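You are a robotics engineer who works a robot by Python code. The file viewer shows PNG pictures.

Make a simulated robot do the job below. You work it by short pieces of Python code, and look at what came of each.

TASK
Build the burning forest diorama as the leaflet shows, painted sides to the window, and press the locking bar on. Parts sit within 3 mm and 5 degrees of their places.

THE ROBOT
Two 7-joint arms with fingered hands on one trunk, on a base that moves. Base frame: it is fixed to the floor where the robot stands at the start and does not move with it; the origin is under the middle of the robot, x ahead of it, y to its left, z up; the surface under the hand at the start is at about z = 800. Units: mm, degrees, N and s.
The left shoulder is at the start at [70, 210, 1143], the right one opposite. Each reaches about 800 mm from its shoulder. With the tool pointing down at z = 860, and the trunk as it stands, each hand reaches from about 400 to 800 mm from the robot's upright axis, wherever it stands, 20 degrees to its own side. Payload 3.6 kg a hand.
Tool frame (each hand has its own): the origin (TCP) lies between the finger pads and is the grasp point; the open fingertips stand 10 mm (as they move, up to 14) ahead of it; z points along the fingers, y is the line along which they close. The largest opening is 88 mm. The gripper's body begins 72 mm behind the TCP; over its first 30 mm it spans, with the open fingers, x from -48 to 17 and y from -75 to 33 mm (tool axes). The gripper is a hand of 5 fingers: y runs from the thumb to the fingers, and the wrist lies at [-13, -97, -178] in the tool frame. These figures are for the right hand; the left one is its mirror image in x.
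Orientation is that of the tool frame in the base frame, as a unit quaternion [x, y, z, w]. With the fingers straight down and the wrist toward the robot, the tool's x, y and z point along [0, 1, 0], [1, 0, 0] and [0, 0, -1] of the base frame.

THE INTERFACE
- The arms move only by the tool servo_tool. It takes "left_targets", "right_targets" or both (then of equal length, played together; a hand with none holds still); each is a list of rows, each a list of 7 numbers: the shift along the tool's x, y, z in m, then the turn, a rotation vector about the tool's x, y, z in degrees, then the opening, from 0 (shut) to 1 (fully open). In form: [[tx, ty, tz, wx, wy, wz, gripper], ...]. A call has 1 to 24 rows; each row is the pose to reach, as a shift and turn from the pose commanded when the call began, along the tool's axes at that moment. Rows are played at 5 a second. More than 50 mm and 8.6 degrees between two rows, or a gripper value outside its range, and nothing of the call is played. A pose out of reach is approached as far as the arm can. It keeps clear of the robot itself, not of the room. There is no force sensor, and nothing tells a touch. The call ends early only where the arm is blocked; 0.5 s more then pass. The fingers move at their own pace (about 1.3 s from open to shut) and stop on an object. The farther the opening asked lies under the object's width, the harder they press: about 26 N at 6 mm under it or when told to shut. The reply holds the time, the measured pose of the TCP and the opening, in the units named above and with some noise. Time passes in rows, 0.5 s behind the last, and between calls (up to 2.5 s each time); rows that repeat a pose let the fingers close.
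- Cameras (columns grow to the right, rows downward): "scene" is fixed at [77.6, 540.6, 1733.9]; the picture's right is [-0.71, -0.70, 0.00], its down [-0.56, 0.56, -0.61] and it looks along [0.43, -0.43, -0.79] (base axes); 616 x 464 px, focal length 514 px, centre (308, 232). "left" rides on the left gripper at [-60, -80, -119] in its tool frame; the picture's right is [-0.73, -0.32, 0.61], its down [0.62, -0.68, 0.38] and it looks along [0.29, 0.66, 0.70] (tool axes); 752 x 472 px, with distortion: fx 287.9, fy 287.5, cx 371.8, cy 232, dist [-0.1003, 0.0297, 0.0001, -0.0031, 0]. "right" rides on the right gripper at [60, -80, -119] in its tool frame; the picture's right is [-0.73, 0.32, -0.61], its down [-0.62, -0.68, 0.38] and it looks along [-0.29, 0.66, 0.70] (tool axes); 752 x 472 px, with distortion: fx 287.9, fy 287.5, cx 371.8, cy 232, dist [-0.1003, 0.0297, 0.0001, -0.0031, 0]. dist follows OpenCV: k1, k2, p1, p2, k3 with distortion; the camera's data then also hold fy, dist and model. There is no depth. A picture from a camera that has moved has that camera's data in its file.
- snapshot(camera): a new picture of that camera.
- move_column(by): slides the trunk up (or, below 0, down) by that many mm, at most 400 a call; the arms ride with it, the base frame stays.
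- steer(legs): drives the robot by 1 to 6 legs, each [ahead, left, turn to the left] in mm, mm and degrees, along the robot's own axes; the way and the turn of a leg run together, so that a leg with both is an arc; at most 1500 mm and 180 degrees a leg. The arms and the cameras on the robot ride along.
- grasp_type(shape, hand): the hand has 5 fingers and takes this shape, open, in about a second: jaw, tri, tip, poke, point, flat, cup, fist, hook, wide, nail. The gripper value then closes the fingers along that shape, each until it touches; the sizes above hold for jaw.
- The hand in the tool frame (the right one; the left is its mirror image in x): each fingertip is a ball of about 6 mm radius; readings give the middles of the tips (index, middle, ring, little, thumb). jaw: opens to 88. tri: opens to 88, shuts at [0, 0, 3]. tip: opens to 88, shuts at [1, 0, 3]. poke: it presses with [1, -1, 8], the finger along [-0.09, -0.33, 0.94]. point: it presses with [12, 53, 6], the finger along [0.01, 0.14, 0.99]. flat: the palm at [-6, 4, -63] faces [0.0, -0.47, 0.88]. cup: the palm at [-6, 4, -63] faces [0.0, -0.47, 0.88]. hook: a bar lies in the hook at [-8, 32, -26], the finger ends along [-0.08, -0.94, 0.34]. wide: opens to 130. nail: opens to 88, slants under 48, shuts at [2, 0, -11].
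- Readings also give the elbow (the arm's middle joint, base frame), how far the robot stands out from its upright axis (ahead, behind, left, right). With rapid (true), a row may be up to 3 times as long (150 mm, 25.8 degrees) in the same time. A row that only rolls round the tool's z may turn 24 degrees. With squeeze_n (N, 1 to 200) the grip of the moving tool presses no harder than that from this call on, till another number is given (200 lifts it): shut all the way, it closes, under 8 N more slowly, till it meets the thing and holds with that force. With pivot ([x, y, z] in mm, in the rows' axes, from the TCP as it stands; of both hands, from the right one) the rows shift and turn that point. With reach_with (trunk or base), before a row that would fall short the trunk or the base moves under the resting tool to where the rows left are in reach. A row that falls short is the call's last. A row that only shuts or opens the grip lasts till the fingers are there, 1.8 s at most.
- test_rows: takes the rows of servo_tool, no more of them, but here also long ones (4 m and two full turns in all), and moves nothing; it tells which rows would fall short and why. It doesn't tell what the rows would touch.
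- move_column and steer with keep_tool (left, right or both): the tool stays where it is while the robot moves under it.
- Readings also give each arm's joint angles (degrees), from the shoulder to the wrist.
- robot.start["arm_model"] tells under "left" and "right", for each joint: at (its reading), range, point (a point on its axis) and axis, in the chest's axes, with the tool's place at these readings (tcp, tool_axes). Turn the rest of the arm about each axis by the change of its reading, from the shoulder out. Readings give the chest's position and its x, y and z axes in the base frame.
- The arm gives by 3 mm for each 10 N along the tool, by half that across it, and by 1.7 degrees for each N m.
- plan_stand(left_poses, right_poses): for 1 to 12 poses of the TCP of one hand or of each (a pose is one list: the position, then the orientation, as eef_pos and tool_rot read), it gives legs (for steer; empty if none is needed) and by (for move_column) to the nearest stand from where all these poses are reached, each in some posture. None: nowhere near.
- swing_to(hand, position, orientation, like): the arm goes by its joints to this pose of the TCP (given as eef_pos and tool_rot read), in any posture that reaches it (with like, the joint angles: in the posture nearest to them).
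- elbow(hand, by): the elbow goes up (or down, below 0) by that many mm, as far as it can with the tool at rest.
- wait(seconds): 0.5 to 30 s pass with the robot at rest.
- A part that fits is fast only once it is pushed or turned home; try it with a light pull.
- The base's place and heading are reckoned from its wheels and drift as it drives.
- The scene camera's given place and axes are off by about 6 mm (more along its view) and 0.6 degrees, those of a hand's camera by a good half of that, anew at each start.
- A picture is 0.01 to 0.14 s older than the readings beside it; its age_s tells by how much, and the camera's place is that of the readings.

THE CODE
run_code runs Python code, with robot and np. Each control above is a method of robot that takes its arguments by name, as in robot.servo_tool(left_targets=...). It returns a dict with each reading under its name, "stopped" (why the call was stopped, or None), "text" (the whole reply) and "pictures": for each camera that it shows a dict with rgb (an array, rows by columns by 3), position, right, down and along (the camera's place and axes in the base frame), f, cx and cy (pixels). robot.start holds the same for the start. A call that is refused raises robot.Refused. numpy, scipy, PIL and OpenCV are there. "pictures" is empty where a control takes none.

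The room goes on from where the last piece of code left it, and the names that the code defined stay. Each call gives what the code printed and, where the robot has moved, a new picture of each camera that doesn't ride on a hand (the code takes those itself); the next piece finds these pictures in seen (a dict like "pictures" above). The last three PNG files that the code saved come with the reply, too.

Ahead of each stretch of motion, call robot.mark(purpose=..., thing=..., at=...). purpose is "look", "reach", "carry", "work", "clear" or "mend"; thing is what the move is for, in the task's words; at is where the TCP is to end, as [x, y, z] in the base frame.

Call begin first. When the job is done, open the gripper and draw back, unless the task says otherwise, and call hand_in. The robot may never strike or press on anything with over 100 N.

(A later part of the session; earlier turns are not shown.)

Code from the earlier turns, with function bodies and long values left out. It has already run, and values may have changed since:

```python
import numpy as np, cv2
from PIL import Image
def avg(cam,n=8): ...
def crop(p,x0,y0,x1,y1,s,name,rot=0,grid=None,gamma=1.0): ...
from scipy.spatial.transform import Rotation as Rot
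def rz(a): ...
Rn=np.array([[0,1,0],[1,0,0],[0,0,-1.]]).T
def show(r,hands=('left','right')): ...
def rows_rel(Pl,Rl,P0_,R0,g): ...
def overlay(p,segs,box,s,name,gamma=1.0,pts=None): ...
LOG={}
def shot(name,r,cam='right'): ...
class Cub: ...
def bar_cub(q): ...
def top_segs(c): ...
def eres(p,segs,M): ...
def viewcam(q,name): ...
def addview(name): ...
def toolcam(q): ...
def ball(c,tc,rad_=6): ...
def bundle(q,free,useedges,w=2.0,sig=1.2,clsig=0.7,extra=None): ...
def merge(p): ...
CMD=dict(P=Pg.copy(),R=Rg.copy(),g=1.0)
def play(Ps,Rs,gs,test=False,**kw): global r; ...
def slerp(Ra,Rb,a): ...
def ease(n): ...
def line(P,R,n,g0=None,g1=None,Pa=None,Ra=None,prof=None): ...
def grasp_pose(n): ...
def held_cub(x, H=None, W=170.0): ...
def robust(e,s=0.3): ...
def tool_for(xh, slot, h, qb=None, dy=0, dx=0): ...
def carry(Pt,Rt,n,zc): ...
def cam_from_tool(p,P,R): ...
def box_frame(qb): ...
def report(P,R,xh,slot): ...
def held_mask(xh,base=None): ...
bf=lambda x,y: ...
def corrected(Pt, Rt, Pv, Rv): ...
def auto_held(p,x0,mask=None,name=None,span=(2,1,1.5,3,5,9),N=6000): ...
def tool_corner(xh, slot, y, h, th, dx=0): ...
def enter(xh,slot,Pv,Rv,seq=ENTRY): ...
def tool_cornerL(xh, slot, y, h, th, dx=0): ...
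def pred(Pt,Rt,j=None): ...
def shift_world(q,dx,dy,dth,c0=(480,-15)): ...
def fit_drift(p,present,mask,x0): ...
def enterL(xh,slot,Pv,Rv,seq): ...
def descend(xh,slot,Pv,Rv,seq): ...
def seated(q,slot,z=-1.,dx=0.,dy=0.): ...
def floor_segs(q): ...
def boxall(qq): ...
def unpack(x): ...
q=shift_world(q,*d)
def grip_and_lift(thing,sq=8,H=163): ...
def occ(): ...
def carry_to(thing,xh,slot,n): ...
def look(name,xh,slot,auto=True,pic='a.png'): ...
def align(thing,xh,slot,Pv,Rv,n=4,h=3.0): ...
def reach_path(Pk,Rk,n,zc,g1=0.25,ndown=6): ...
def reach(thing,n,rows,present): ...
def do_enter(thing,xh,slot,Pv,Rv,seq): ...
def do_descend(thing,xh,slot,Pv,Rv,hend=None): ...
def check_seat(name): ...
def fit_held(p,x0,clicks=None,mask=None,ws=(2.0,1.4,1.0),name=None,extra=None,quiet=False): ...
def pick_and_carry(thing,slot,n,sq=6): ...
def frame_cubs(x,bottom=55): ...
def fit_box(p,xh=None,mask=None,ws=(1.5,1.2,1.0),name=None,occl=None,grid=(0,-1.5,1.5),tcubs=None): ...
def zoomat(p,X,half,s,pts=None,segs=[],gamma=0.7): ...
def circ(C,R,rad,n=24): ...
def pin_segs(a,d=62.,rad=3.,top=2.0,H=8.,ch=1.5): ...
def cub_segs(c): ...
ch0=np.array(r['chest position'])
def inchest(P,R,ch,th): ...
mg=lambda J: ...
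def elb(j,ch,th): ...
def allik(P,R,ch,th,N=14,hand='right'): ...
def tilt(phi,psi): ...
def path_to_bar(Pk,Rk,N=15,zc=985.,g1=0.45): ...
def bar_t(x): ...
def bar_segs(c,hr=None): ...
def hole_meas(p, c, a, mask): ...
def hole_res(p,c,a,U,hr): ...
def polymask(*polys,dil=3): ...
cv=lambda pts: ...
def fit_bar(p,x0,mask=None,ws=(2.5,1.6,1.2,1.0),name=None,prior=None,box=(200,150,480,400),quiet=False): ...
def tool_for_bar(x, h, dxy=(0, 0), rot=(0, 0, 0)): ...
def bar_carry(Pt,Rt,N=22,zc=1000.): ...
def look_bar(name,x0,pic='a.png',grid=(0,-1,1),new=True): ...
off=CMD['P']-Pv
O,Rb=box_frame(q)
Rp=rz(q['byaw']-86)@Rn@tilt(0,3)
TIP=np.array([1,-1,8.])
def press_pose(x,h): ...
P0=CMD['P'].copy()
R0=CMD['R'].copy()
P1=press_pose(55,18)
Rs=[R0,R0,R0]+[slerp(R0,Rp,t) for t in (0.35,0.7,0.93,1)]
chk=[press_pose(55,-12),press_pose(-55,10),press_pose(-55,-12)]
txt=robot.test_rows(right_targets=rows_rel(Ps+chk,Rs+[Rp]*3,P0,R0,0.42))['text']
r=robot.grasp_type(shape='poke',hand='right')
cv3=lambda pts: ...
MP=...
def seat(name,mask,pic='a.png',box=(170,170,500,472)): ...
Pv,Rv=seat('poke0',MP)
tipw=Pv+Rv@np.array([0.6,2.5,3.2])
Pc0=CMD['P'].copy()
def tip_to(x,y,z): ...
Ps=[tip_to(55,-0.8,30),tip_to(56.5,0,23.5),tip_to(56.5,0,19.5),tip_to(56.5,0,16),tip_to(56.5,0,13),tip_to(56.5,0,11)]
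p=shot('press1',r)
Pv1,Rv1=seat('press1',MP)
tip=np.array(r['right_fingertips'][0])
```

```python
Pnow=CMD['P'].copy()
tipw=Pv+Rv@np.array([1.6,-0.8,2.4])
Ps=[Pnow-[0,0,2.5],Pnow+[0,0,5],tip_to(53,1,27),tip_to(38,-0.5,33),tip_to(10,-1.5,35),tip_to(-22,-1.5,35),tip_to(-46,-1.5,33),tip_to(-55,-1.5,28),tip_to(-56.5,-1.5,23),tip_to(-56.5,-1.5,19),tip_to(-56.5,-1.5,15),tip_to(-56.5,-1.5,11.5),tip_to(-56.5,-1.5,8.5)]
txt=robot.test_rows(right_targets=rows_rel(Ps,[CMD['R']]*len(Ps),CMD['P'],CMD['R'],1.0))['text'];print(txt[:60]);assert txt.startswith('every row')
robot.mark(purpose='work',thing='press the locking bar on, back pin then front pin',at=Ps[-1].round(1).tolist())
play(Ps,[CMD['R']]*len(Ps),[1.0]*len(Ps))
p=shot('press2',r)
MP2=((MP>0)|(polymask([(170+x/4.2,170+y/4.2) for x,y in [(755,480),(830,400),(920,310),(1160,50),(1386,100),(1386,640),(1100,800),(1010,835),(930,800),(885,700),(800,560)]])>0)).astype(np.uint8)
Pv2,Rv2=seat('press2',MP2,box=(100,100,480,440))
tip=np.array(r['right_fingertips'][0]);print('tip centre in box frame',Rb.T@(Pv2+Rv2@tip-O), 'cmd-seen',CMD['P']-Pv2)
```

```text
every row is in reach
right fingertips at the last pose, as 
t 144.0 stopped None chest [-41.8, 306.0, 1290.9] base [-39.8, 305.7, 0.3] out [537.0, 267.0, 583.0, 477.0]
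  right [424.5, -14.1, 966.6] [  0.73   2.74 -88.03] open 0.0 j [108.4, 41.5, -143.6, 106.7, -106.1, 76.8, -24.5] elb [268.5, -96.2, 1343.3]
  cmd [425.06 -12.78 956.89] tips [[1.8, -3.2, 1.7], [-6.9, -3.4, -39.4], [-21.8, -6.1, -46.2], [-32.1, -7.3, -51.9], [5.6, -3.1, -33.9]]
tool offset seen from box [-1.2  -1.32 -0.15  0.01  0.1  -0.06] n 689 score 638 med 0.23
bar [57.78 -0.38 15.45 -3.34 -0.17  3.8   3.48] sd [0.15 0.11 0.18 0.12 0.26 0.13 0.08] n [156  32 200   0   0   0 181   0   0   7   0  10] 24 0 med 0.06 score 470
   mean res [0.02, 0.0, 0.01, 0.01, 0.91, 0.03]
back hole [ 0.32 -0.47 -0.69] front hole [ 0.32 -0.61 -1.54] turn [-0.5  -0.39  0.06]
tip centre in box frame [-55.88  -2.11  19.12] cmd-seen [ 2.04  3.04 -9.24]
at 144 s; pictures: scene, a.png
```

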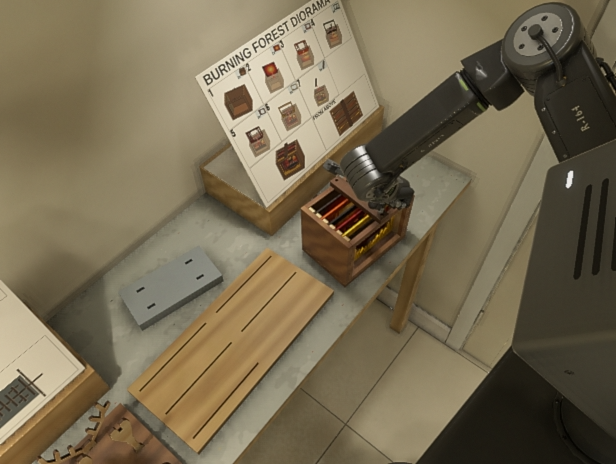

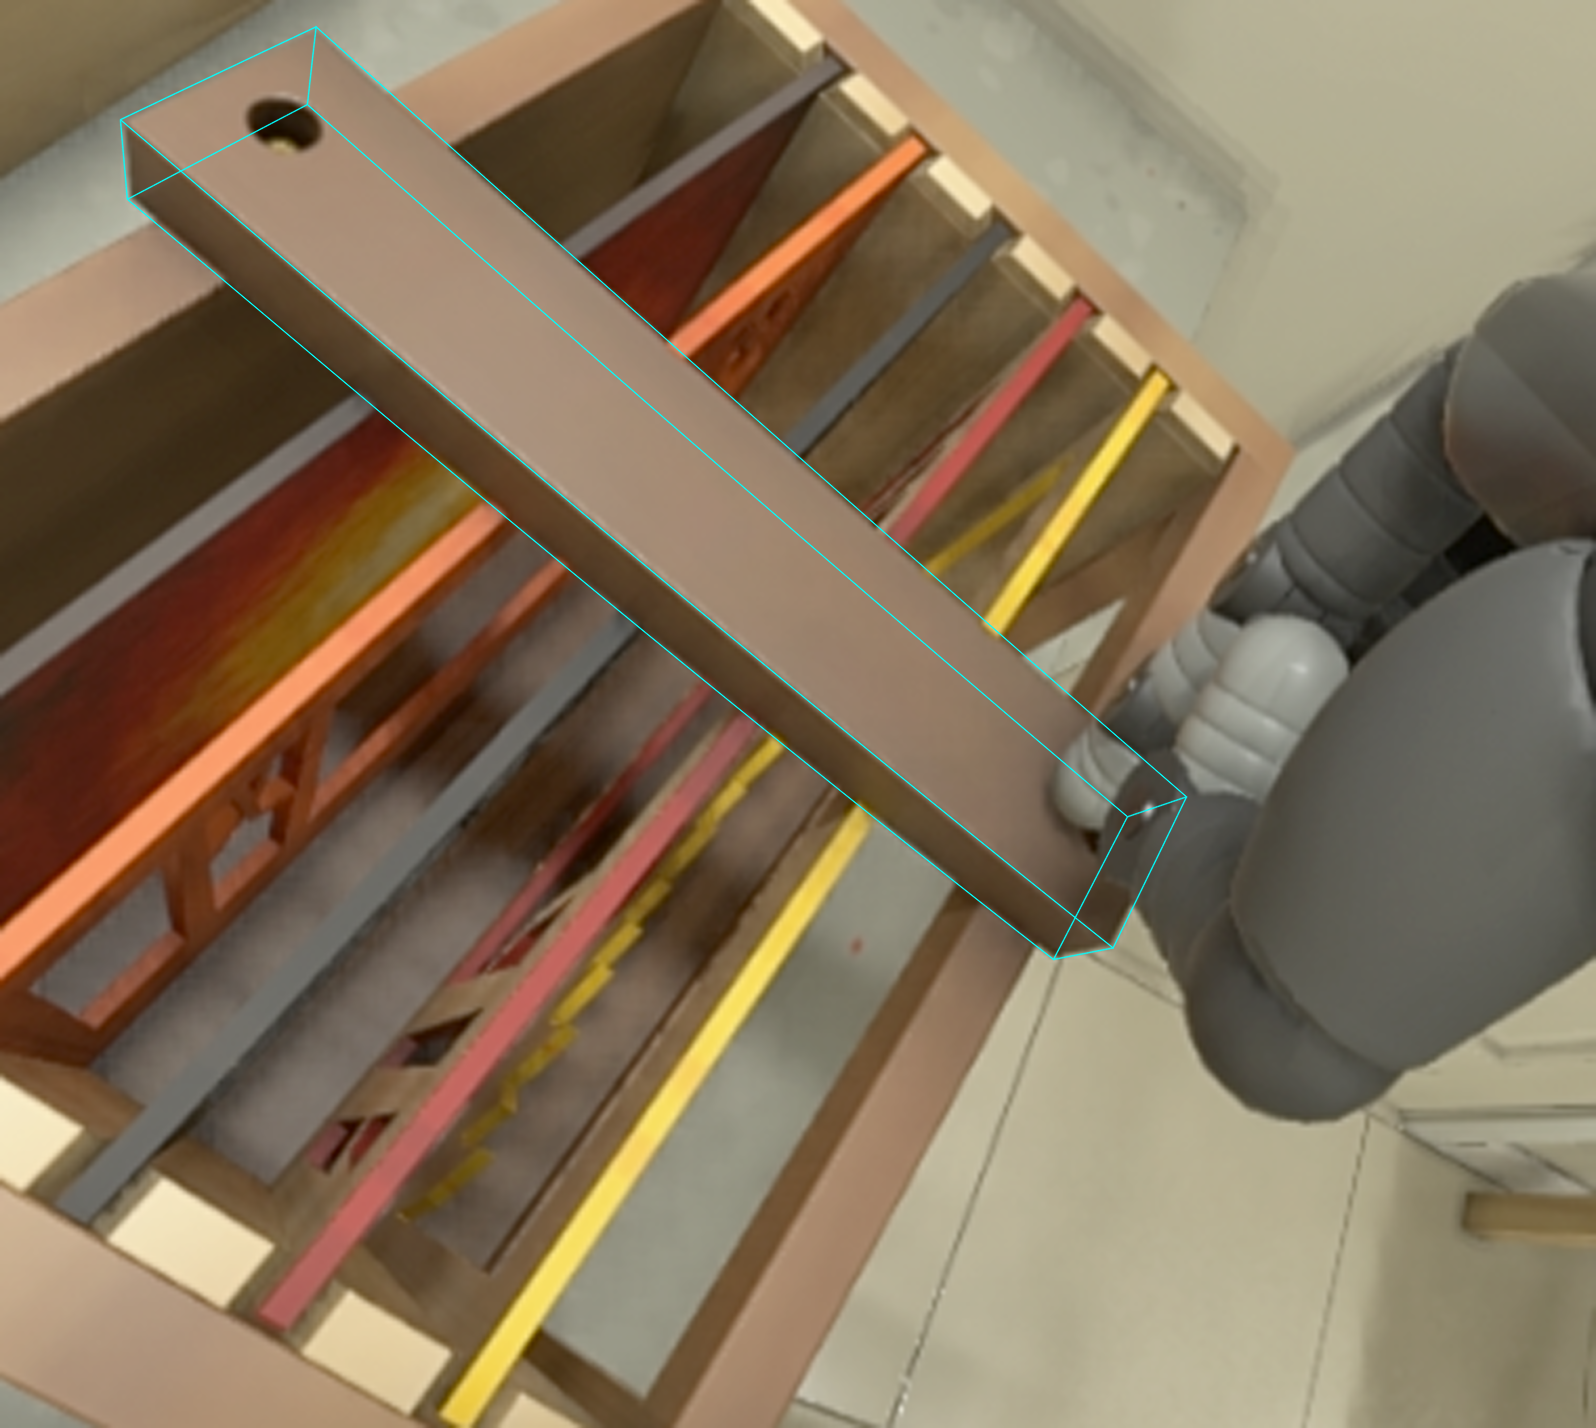

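```python
Rg=rz(q['byaw']-90)@Rn@tilt(0,2.5);offg=np.array([1.3,1.3,0.3])
Pgr=O+Rb@[0,0,7]-Rg@[0,-0.6,6.2]+offg
P0=CMD['P'].copy();R0=CMD['R'].copy();P1=Pgr+[0,0,24]
Ps=[P0+[0,0,10],P0+[2,0,20]]+[np.r_[(P0+(P1-P0)*t)[:2],P1[2]] for t in (0.3,0.68,0.93,1)]
Rs=[R0,R0]+[slerp(R0,Rg,t) for t in (0.3,0.68,0.93,1)]
txt=robot.test_rows(right_targets=rows_rel(Ps+[Pgr],Rs+[Rg],P0,R0,1.0))['text'];print(txt[:30]);assert txt.startswith('every row')
robot.mark(purpose='reach',thing='locking bar, to check it with a light pull',at=Pgr.round(1).tolist())
play(Ps,Rs,[1.0]*6)
r=robot.grasp_type(shape='tri',hand='right');print(r['right_fingertips'],r['right_opening'])
play([P1+(Pgr-P1)*t for t in (0.12,0.4,0.72,0.93,1)],[Rg]*5,[0.85,0.7,0.55,0.43,0.36])
play([Pgr,Pgr],[Rg]*2,[0,0],squeeze_n=3)
p=shot('pull0',r)
xp0,Pv,Rv=look_bar('pull0',np.array([0,-0.6,6.2,-2.5,0,0]),new=False)
```

```text
every row is in reach
right fi
t 145.8 stopped None chest [-37.9, 304.5, 1290.8] base [-39.8, 305.8, 0.3] out [602.0, 267.0, 582.0, 454.0]
  right [482.3, -14.2, 982.5] [  0.19   2.52 -91.83] open 0.0 j [106.2, 36.3, -139.0, 92.3, -98.4, 78.7, -32.6] elb [285.4, -69.7, 1344.1]
  cmd [481.91 -11.84 982.93] tips [[1.8, 1.4, 2.9], [-6.9, -3.4, -39.4], [-21.8, -6.1, -46.2], [-32.1, -7.3, -51.9], [5.6, -3.1, -33.9]]
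[[6.9, 46.4, 2.9], [-8.8, 46.8, 3.9], [-20.8, -5.9, -47.1], [-31.1, -7.4, -52.0], [-0.5, -48.2, 2.1]] 80.1
t 148.4 stopped None chest [-37.9, 304.6, 1290.8] base [-39.8, 305.8, 0.3] out [602.0, 267.0, 582.0, 449.0]
  right [482.3, -12.8, 958.7] [  0.19   2.52 -91.83] open 32.7 j [102.7, 35.1, -139.1, 90.1, -99.7, 76.8, -31.4] elb [290.1, -66.5, 1327.6]
  cmd [481.91 -11.84 958.93] tips [[7.1, 21.4, 2.9], [-7.8, 22.2, 3.1], [-21.1, -6.0, -46.5], [-30.0, -6.8, -52.0], [0.1, -22.7, 1.9]]
t 149.6 stopped None chest [-38.0, 304.1, 1290.8] base [-39.8, 305.7, 0.3] out [602.0, 267.0, 582.0, 449.0]
  right [481.6, -11.8, 957.8] [  0.3    2.53 -91.83] open 19.5 j [102.7, 35.1, -139.1, 90.2, -99.7, 76.8, -31.4] elb [290.1, -66.5, 1327.6]
  cmd [481.91 -11.84 958.93] tips [[7.9, 16.1, 4.2], [-7.1, 16.2, 2.6], [-20.8, -5.8, -49.0], [-31.1, -7.3, -54.5], [-0.4, -17.6, 3.3]]
bar [ 0.11 -1.02  5.81 -3.33 -0.59  0.54  3.45] sd [0.05 0.1  0.16 0.19 0.16 0.1  0.08] n [ 63  28 105  22   0   1  92   0   0  10   1   7] 24 18 med 0.1 score 228
   mean res [0.09, -0.09, -0.12, -0.05, 0.05, -0.1, 0.3]
tool offset seen from box [-1.09 -1.15 -0.13 -0.02  0.07 -0.12] n 397 score 343 med 0.19
back hole [-0.07 -0.73 -1.22] front hole [-0.06  0.23 -0.24] turn [-0.8   0.45 -0.44]
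at 150 s; pictures: scene, b.png, a.png
```

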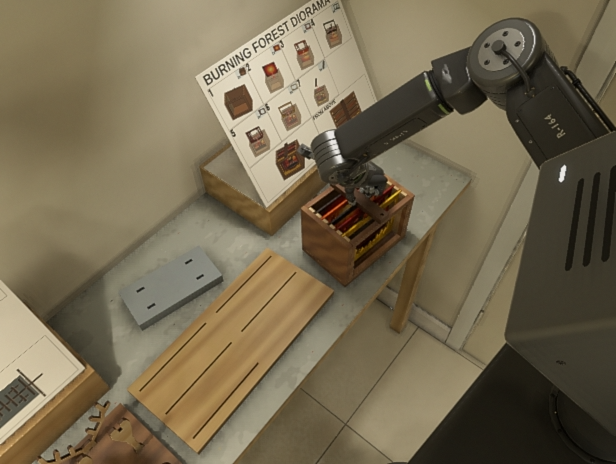

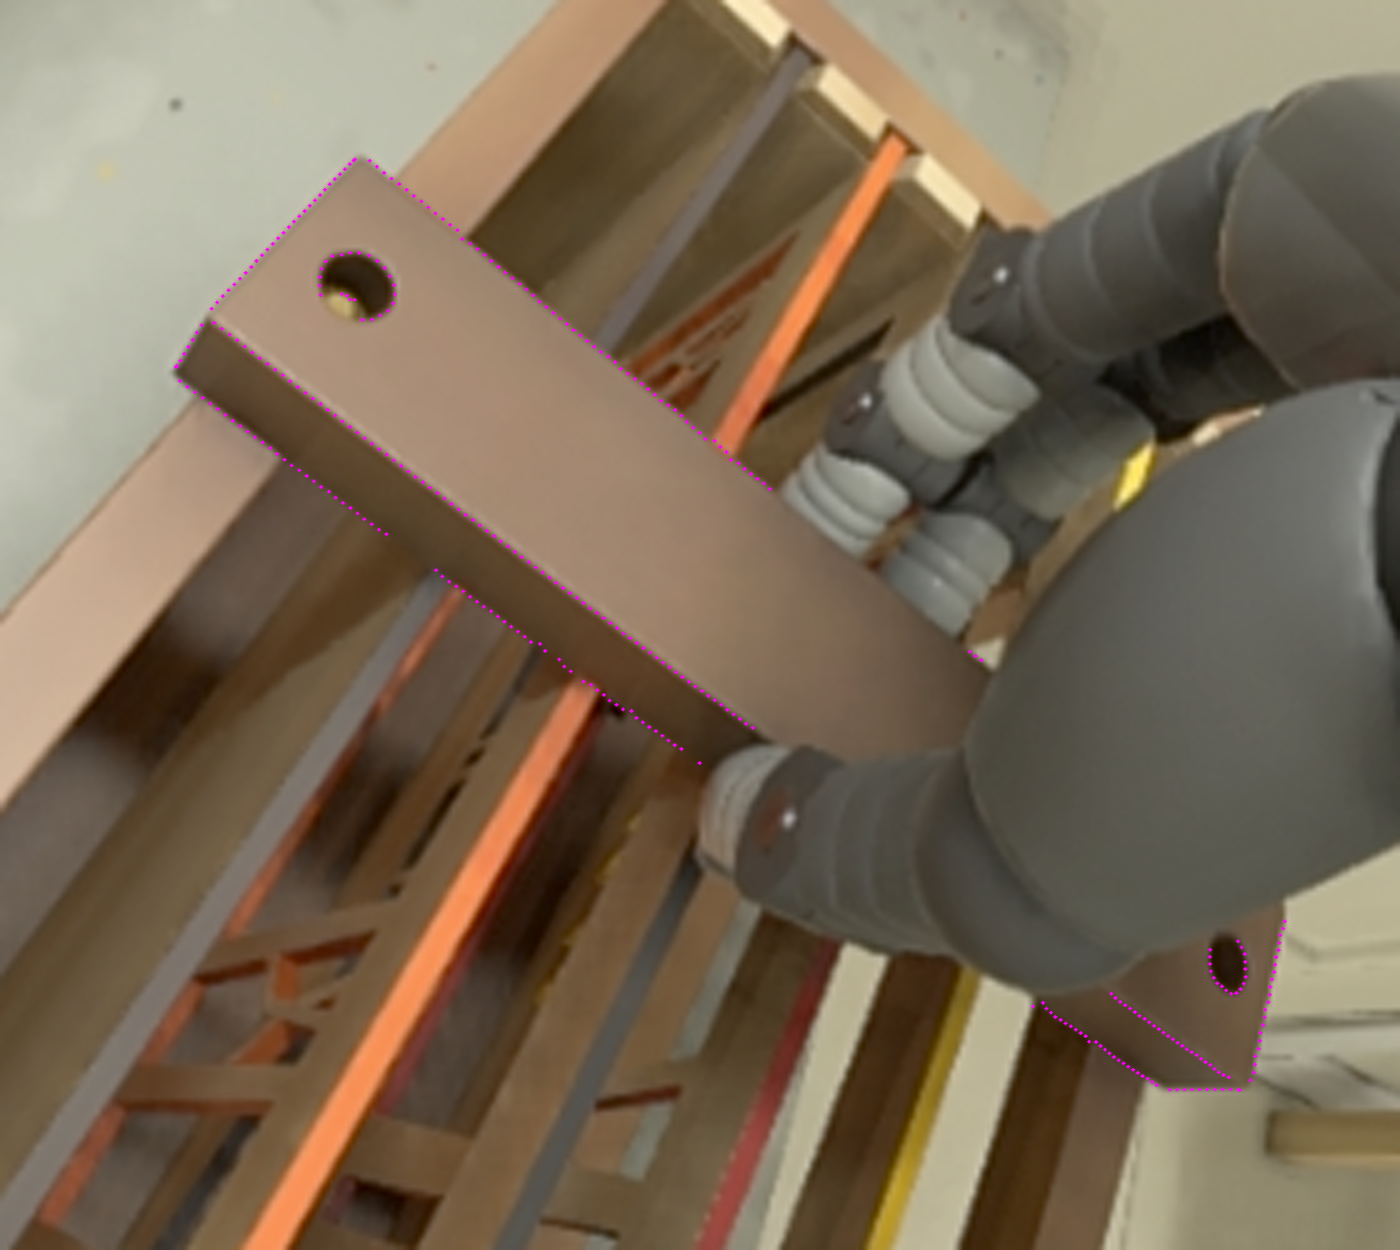

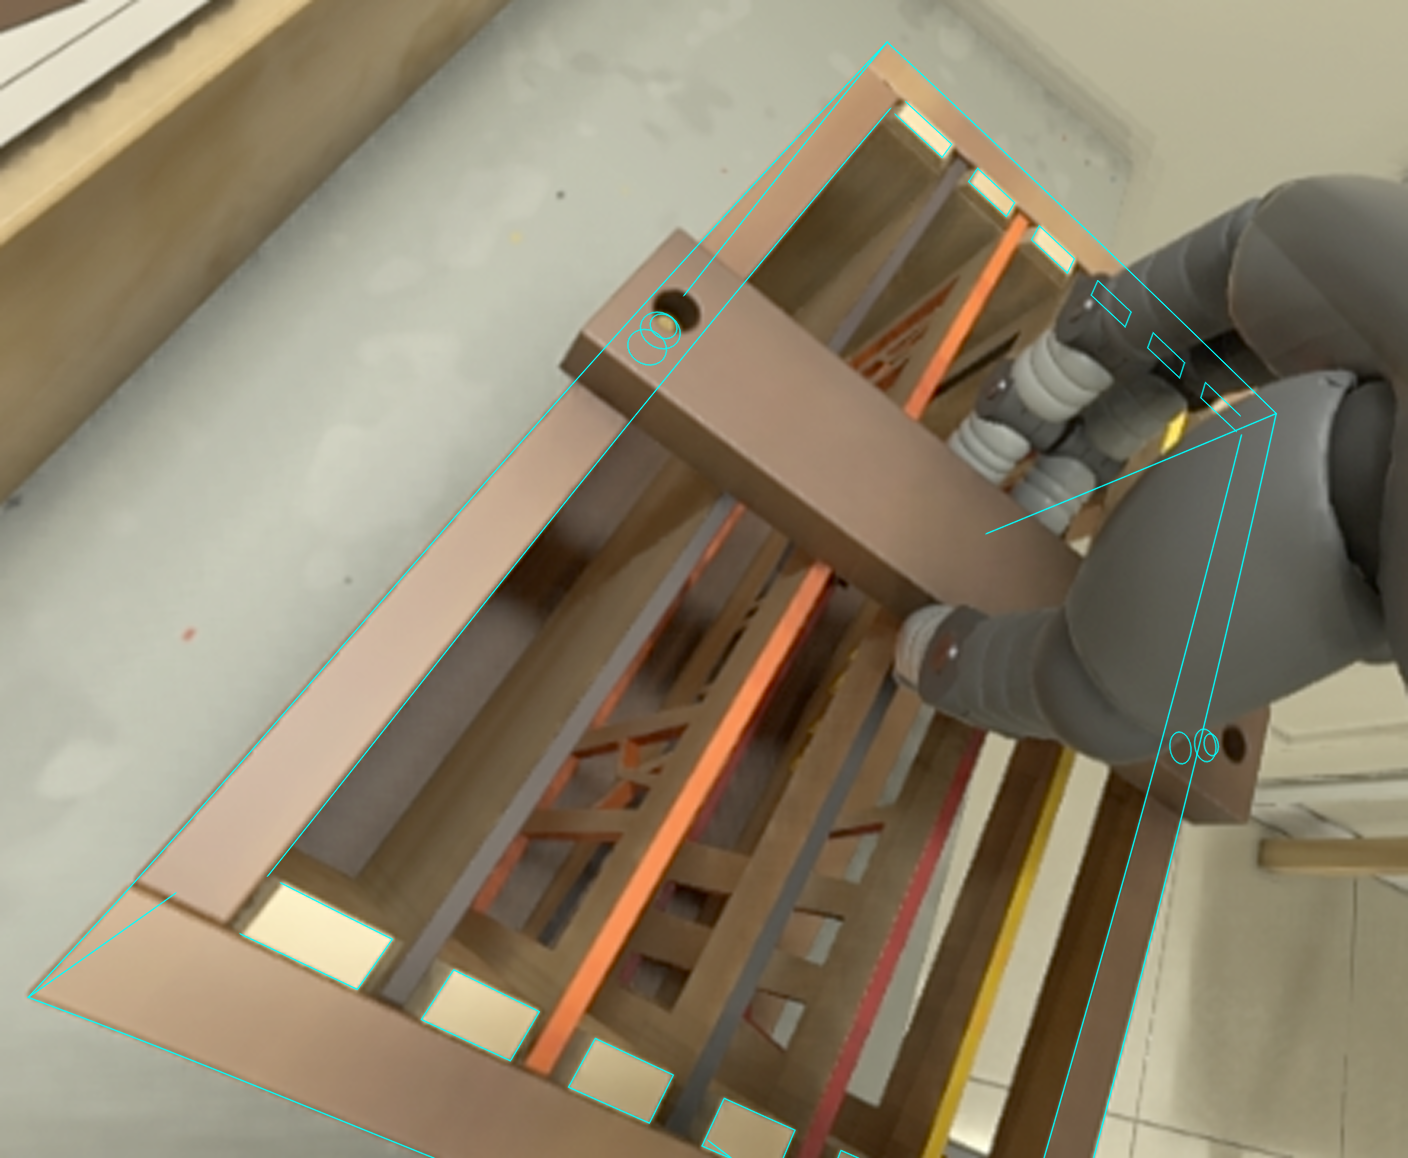

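```python
Pa=CMD['P'].copy()
robot.mark(purpose='work',thing='light pull on the locking bar',at=(Pa+[0,0,3.2]).round(1).tolist())
play([Pa+[0,0,1.6],Pa+[0,0,3.2]],[CMD['R']]*2,[0,0])
xp1,Pv1,Rv1=look_bar('pull1',xp0+[0,0,1.5,0,0,0])
print('hand rose (seen from box)',Pv1-Pv,'bar in hand',xp1-xp0)
```

```text
t 150.5 stopped None chest [-36.9, 305.2, 1290.3] base [-39.8, 305.8, 0.3] out [601.0, 267.0, 581.0, 451.0]
  right [481.9, -13.2, 959.9] [  0.19   2.52 -91.83] open 19.5 j [103.1, 35.3, -139.1, 90.7, -99.6, 77.1, -31.4] elb [292.6, -65.4, 1330.7]
  cmd [481.91 -11.84 962.13] tips [[7.9, 16.1, 4.2], [-7.1, 16.2, 2.6], [-20.2, -5.0, -51.2], [-31.1, -6.1, -56.7], [-0.4, -17.6, 3.3]]
bar [ 0.4  -0.78  8.23 -3.36 -0.63  0.6   3.45] sd [0.05 0.1  0.16 0.19 0.17 0.1  0.08] n [ 67  28 103  22   0   0  86   0   0   9   1   7] 24 17 med 0.09 score 223
   mean res [0.06, -0.11, -0.13, -0.07, 0.05, -0.27, 0.34]
tool offset seen from box [-1.59 -0.81 -0.3   0.01  0.07 -0.11] n 393 score 342 med 0.19
back hole [-0.05 -0.81 -1.36] front hole [-0.04  0.22 -0.19] turn [-0.78  0.54 -0.48]
hand rose (seen from box) [-0.25  0.09  2.38] bar in hand [ 0.29  0.24  2.42 -0.03 -0.04  0.05]
at 150 s; pictures: scene, b.png, a.png
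```

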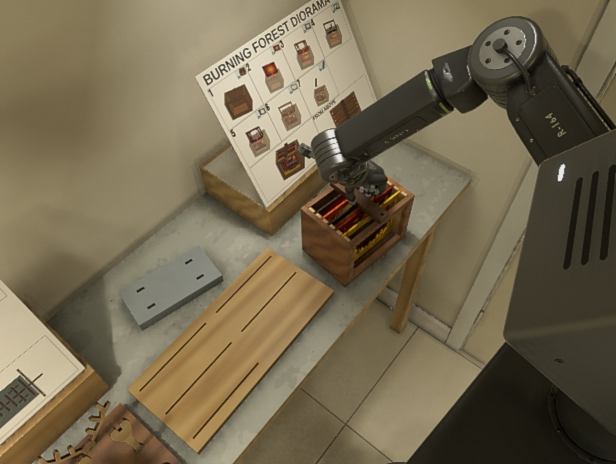

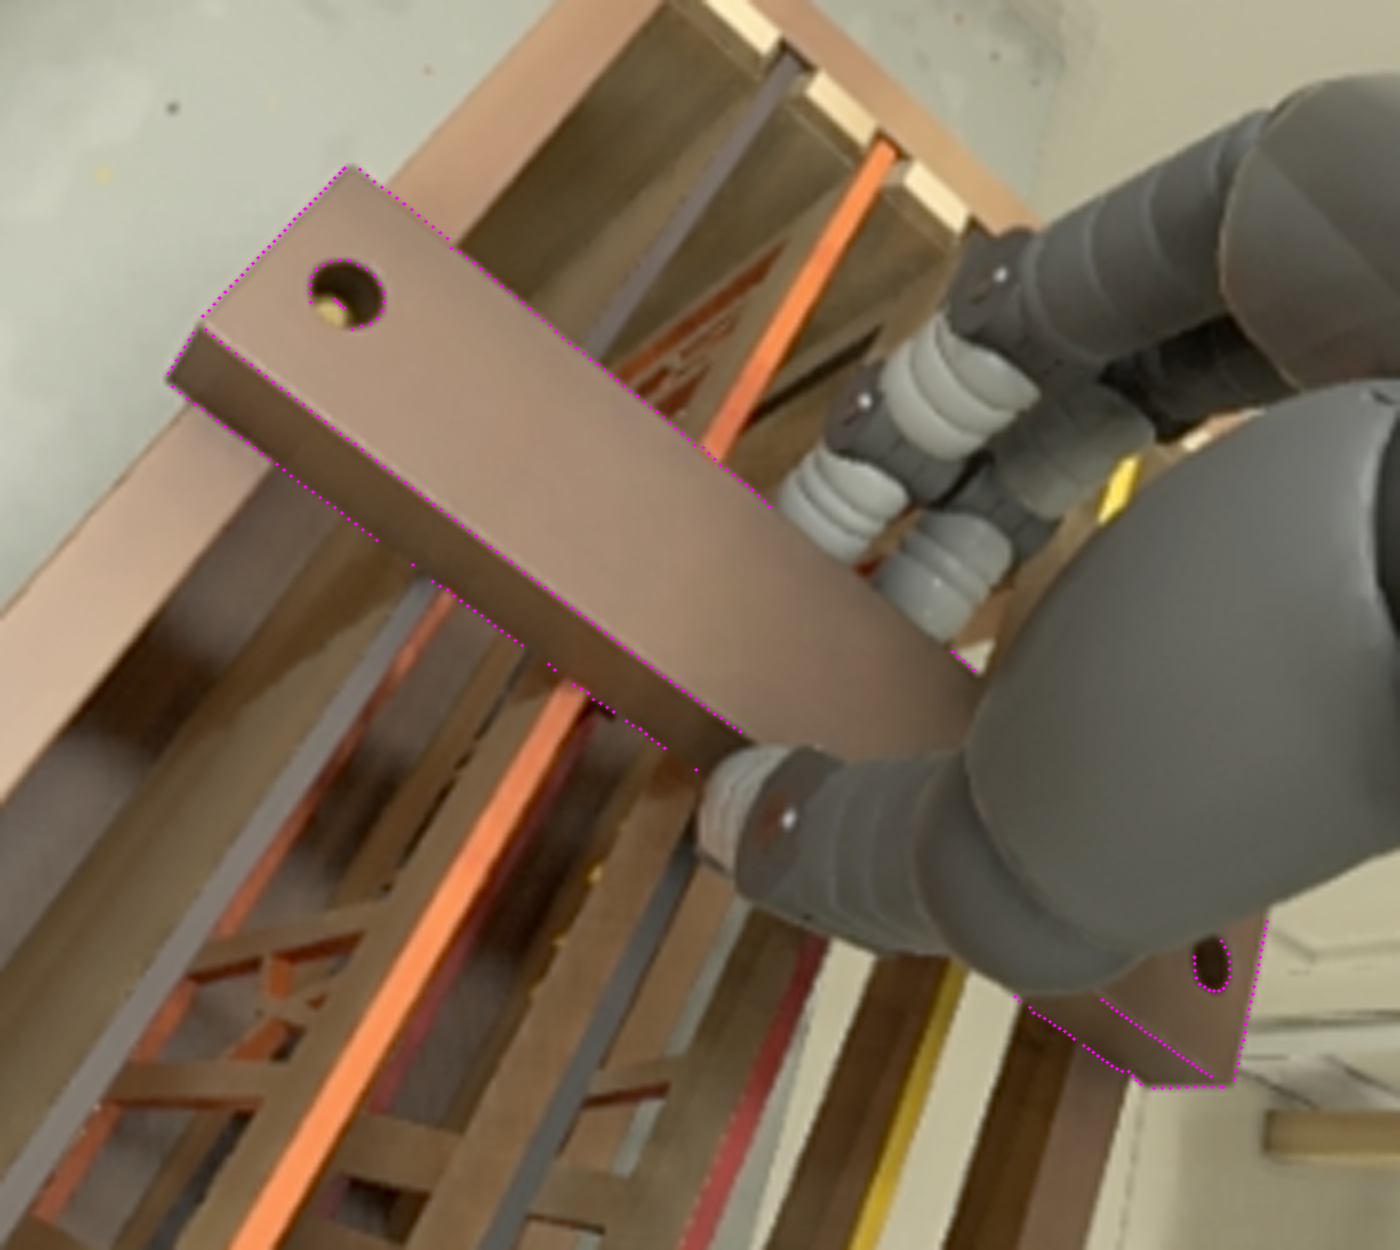

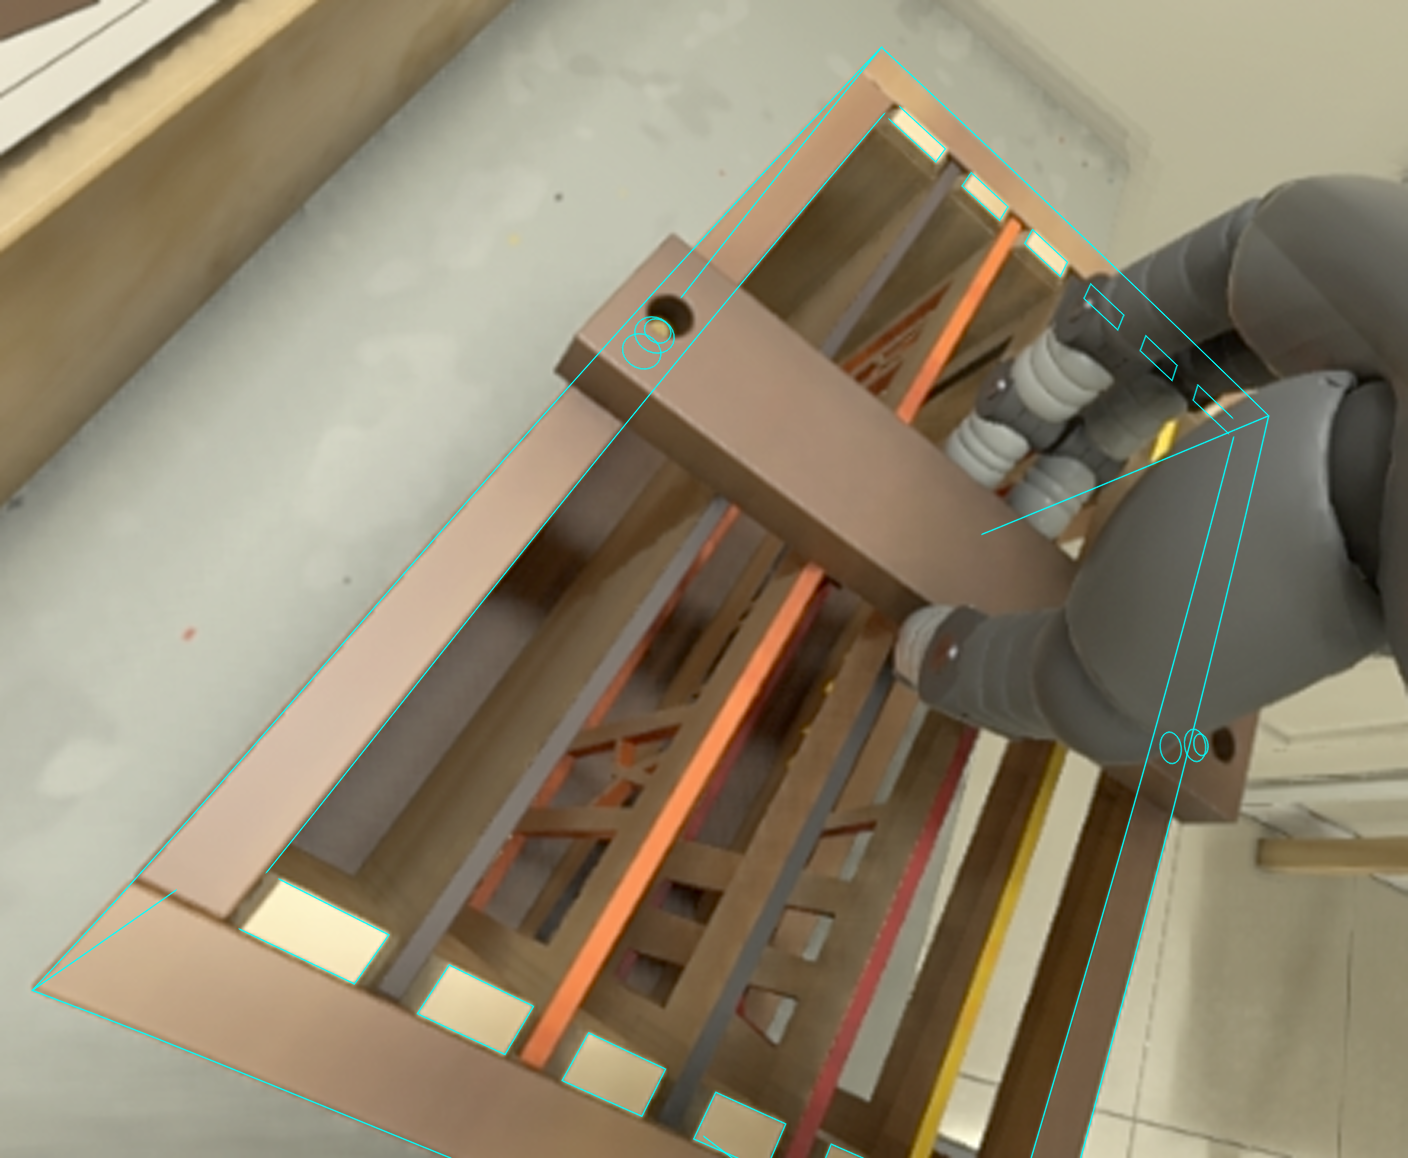

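```python
Pa=CMD['P'].copy();Ra=CMD['R'].copy();Pe=np.array([375.,40,1075]);Re=rz(-35)@Rn@tilt(0,5)
sm=lambda u:0.5-0.5*np.cos(np.pi*np.clip(u,0,1));N=13
Ps=[Pa];Rs=[Ra];gs=[0.45]
for i in range(1,N+1):
    t=sm((i-2)/(N-2));P=Pa+(Pe-Pa)*t;P[2]=Pa[2]+(Pe[2]-Pa[2])*np.sin(np.pi/2*min(1,i/(N-1)))*min(1,0.5+i/6);Ps.append(P);Rs.append(slerp(Ra,Re,t));gs.append(min(1.0,0.45+0.08*i))
txt=robot.test_rows(right_targets=rows_rel(Ps,Rs,Pa,Ra,gs))['text'];print(txt[:30]);assert txt.startswith('every row')
j=pred(Pe,Re);print(j.round(),elb(j,ch0,0.3).round());assert elb(j,ch0,0.3)[1]>-260
robot.mark(purpose='clear',thing='locking bar',at=Pe.tolist())
play(Ps,Rs,gs,squeeze_n=200)
p=shot('end',r);crop(p,0,60,600,472,2.6,'a.png',gamma=0.7)
s=avg('scene');crop(s,270,130,450,300,7,'b.png',gamma=0.8)
```

```text
every row is in reach
right fi
[ 135.   57. -149.  138. -120.   72.  -63.] [ 175. -155. 1398.]
t 154.7 stopped None chest [-38.5, 304.9, 1290.2] base [-39.8, 305.8, 0.3] out [493.0, 267.0, 582.0, 534.0]
  right [375.4, 38.7, 1074.5] [ -0.03   5.18 -35.18] open 85.8 j [134.4, 57.2, -147.6, 137.5, -119.8, 72.8, -63.7] elb [178.5, -154.8, 1397.6]
  cmd [ 375.   40. 1075.] tips [[7.0, 49.9, 2.0], [-6.7, 49.7, 4.8], [-20.9, -5.4, -45.9], [-30.6, -6.8, -51.5], [0.4, -50.2, 0.9]]
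at 155 s; pictures: scene, a.png, b.png
```

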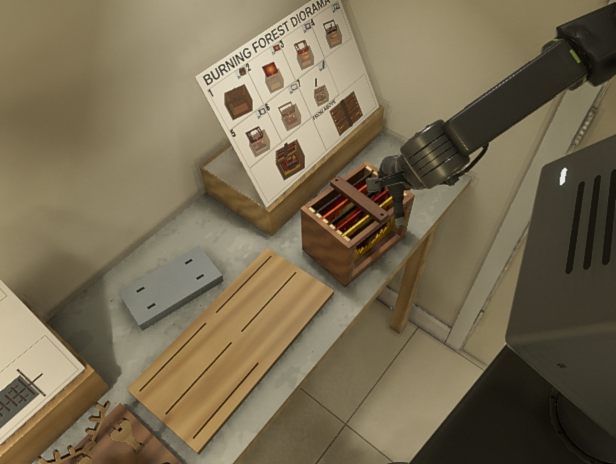

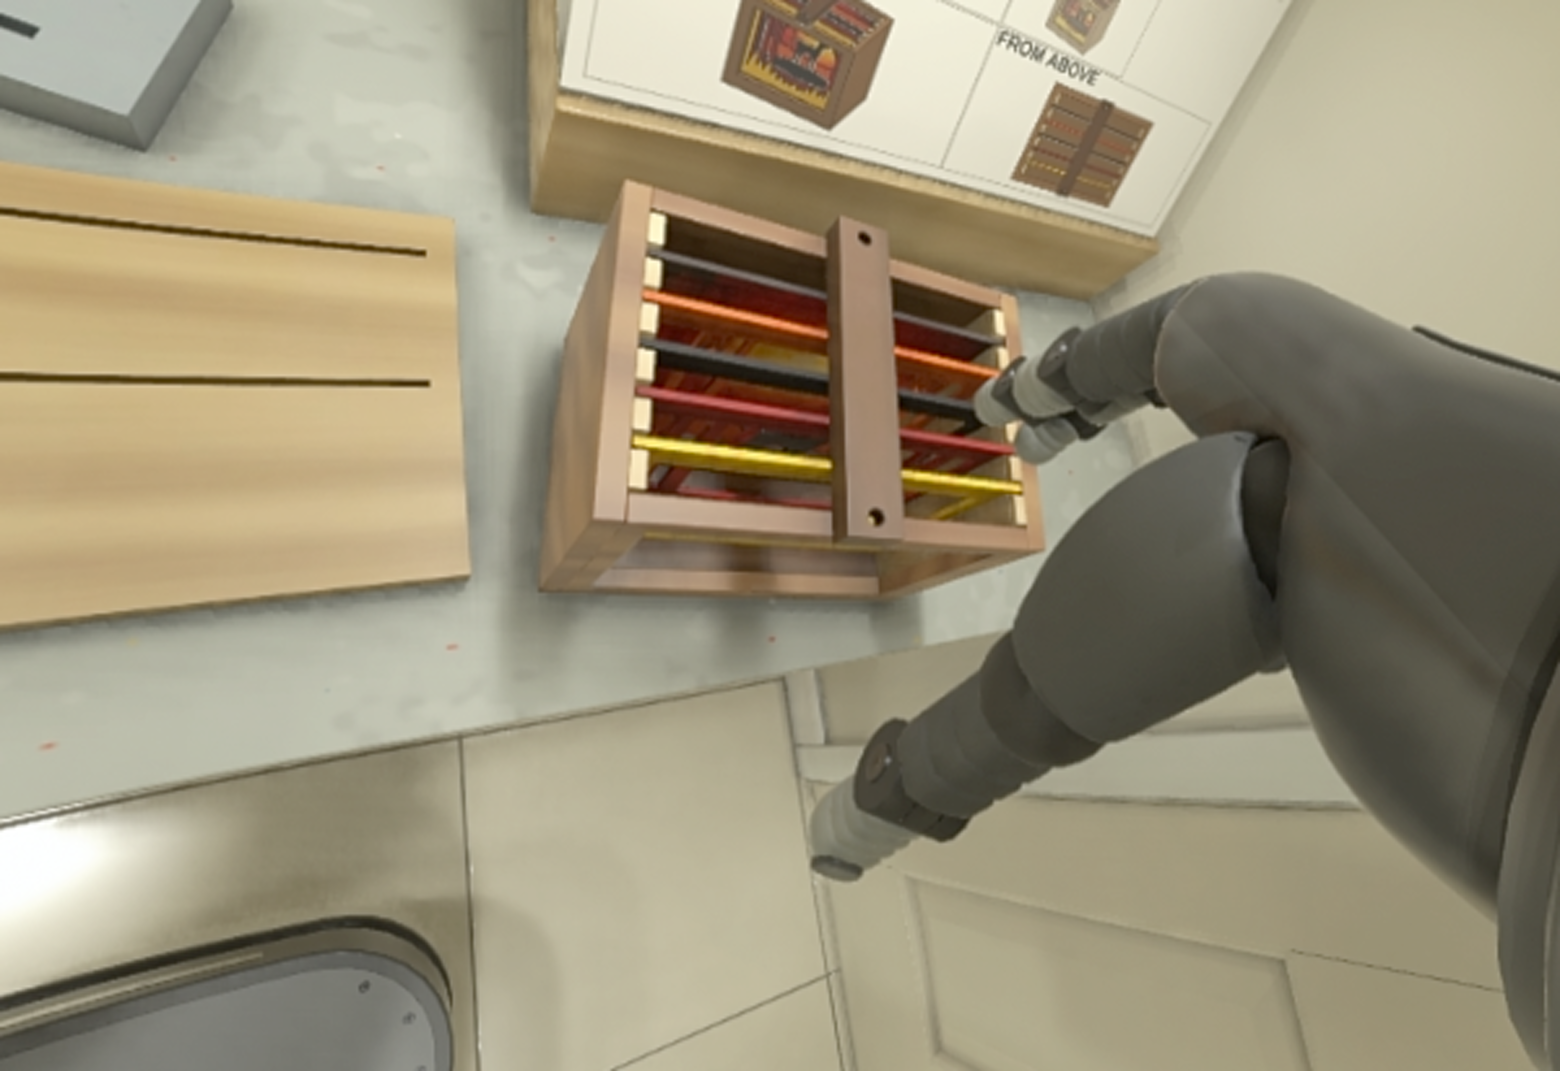

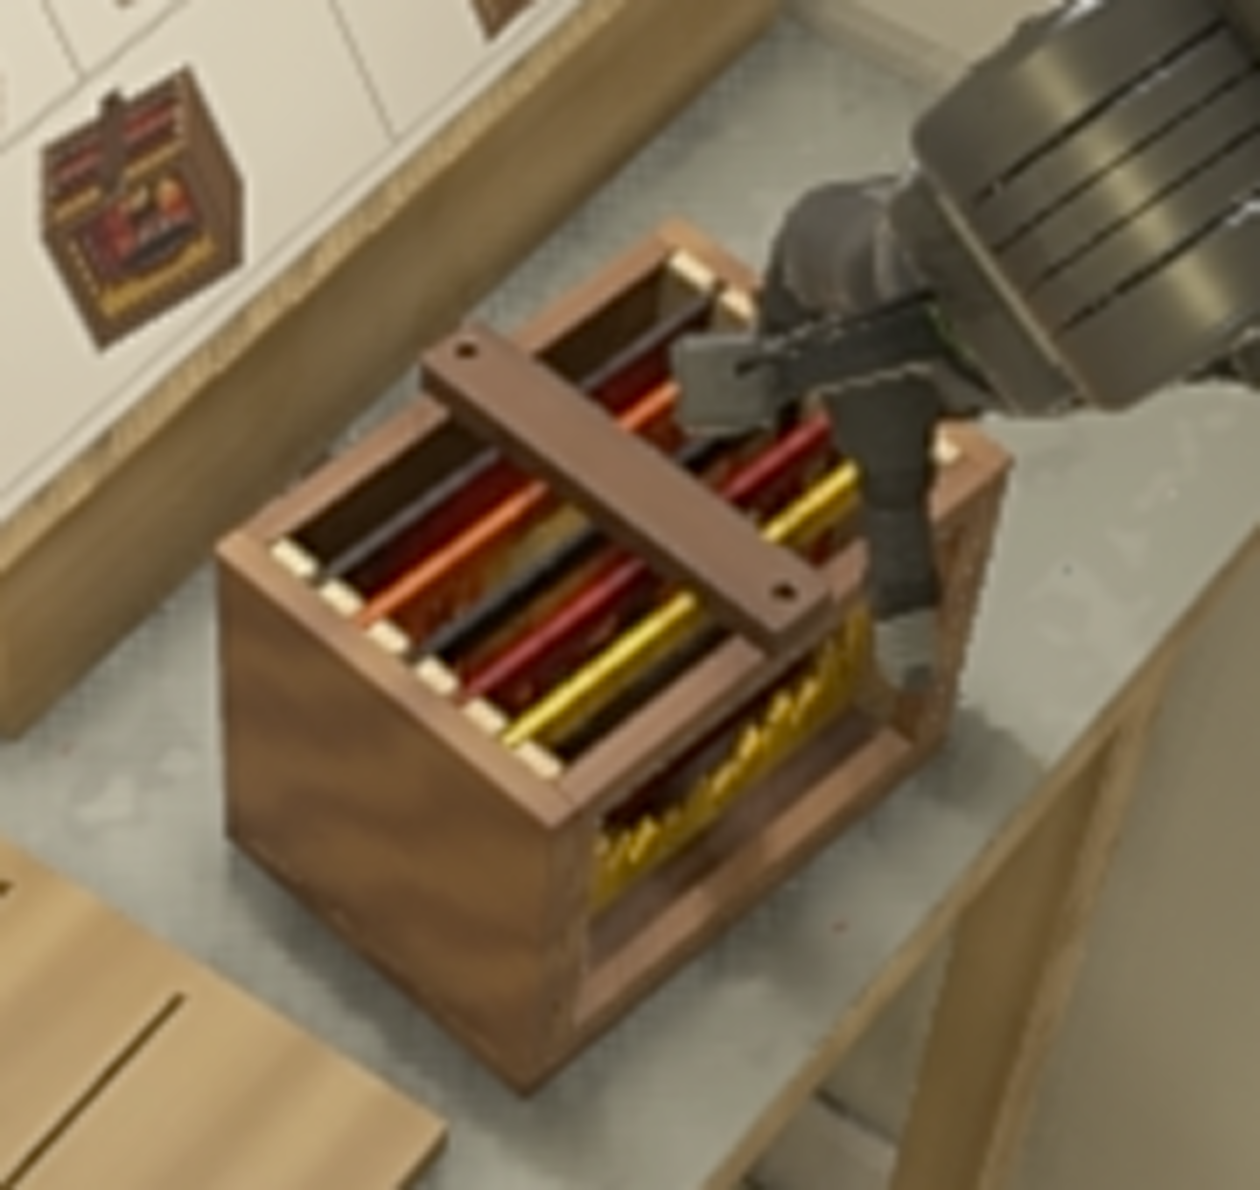

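```python
ME=polymask([(x/2.6,60+y/2.6) for x,y in [(970,410),(1070,325),(1230,270),(1950,400),(1950,1071),(1500,1071),(1280,670),(840,885),(808,830),(1010,630),(1100,500),(1020,465)]],dil=2)
Pv,Rv=seat('end',ME,pic=None)
O,Rb=box_frame(q)
overlay(cam_from_tool(LOG['end'],Pv,Rv),sum([top_segs(c) for c in occ()],[])+cub_segs(Cub(O+Rb@[0,0,7],Rb,[70,12,7]))[:4],(200,120,410,300),7,'a.png',gamma=0.7)
s0=robot.start['pictures']['scene']['rgb']
Image.fromarray(cv2.resize(np.hstack([s0,s['rgb']]),None,fx=1.3,fy=1.3,interpolation=cv2.INTER_CUBIC)).save('b.png')
```

```text
tool offset seen from box [-1.12 -0.04 -1.03 -0.07 -0.01 -0.04] n 200 score 326 med 0.12
bar [ 19.85 126.83 111.96  -6.06   2.4   56.62   3.21] sd [0.19 0.6  0.75 0.49 0.4  0.23 0.12] n [75 11 80 13  0  0 77 11  2  3  0  4] 24 24 med 0.11 score 199
   mean res [0.02, 0.05, -0.01, -0.03, 0.02, 0.09, 0.64, 0.0]
back hole [ 0.72 -0.46 -0.76] front hole [ 0.73 -1.02 -1.82] turn [-1.31 -0.49  0.26]
at 155 s; pictures: a.png, b.png
```

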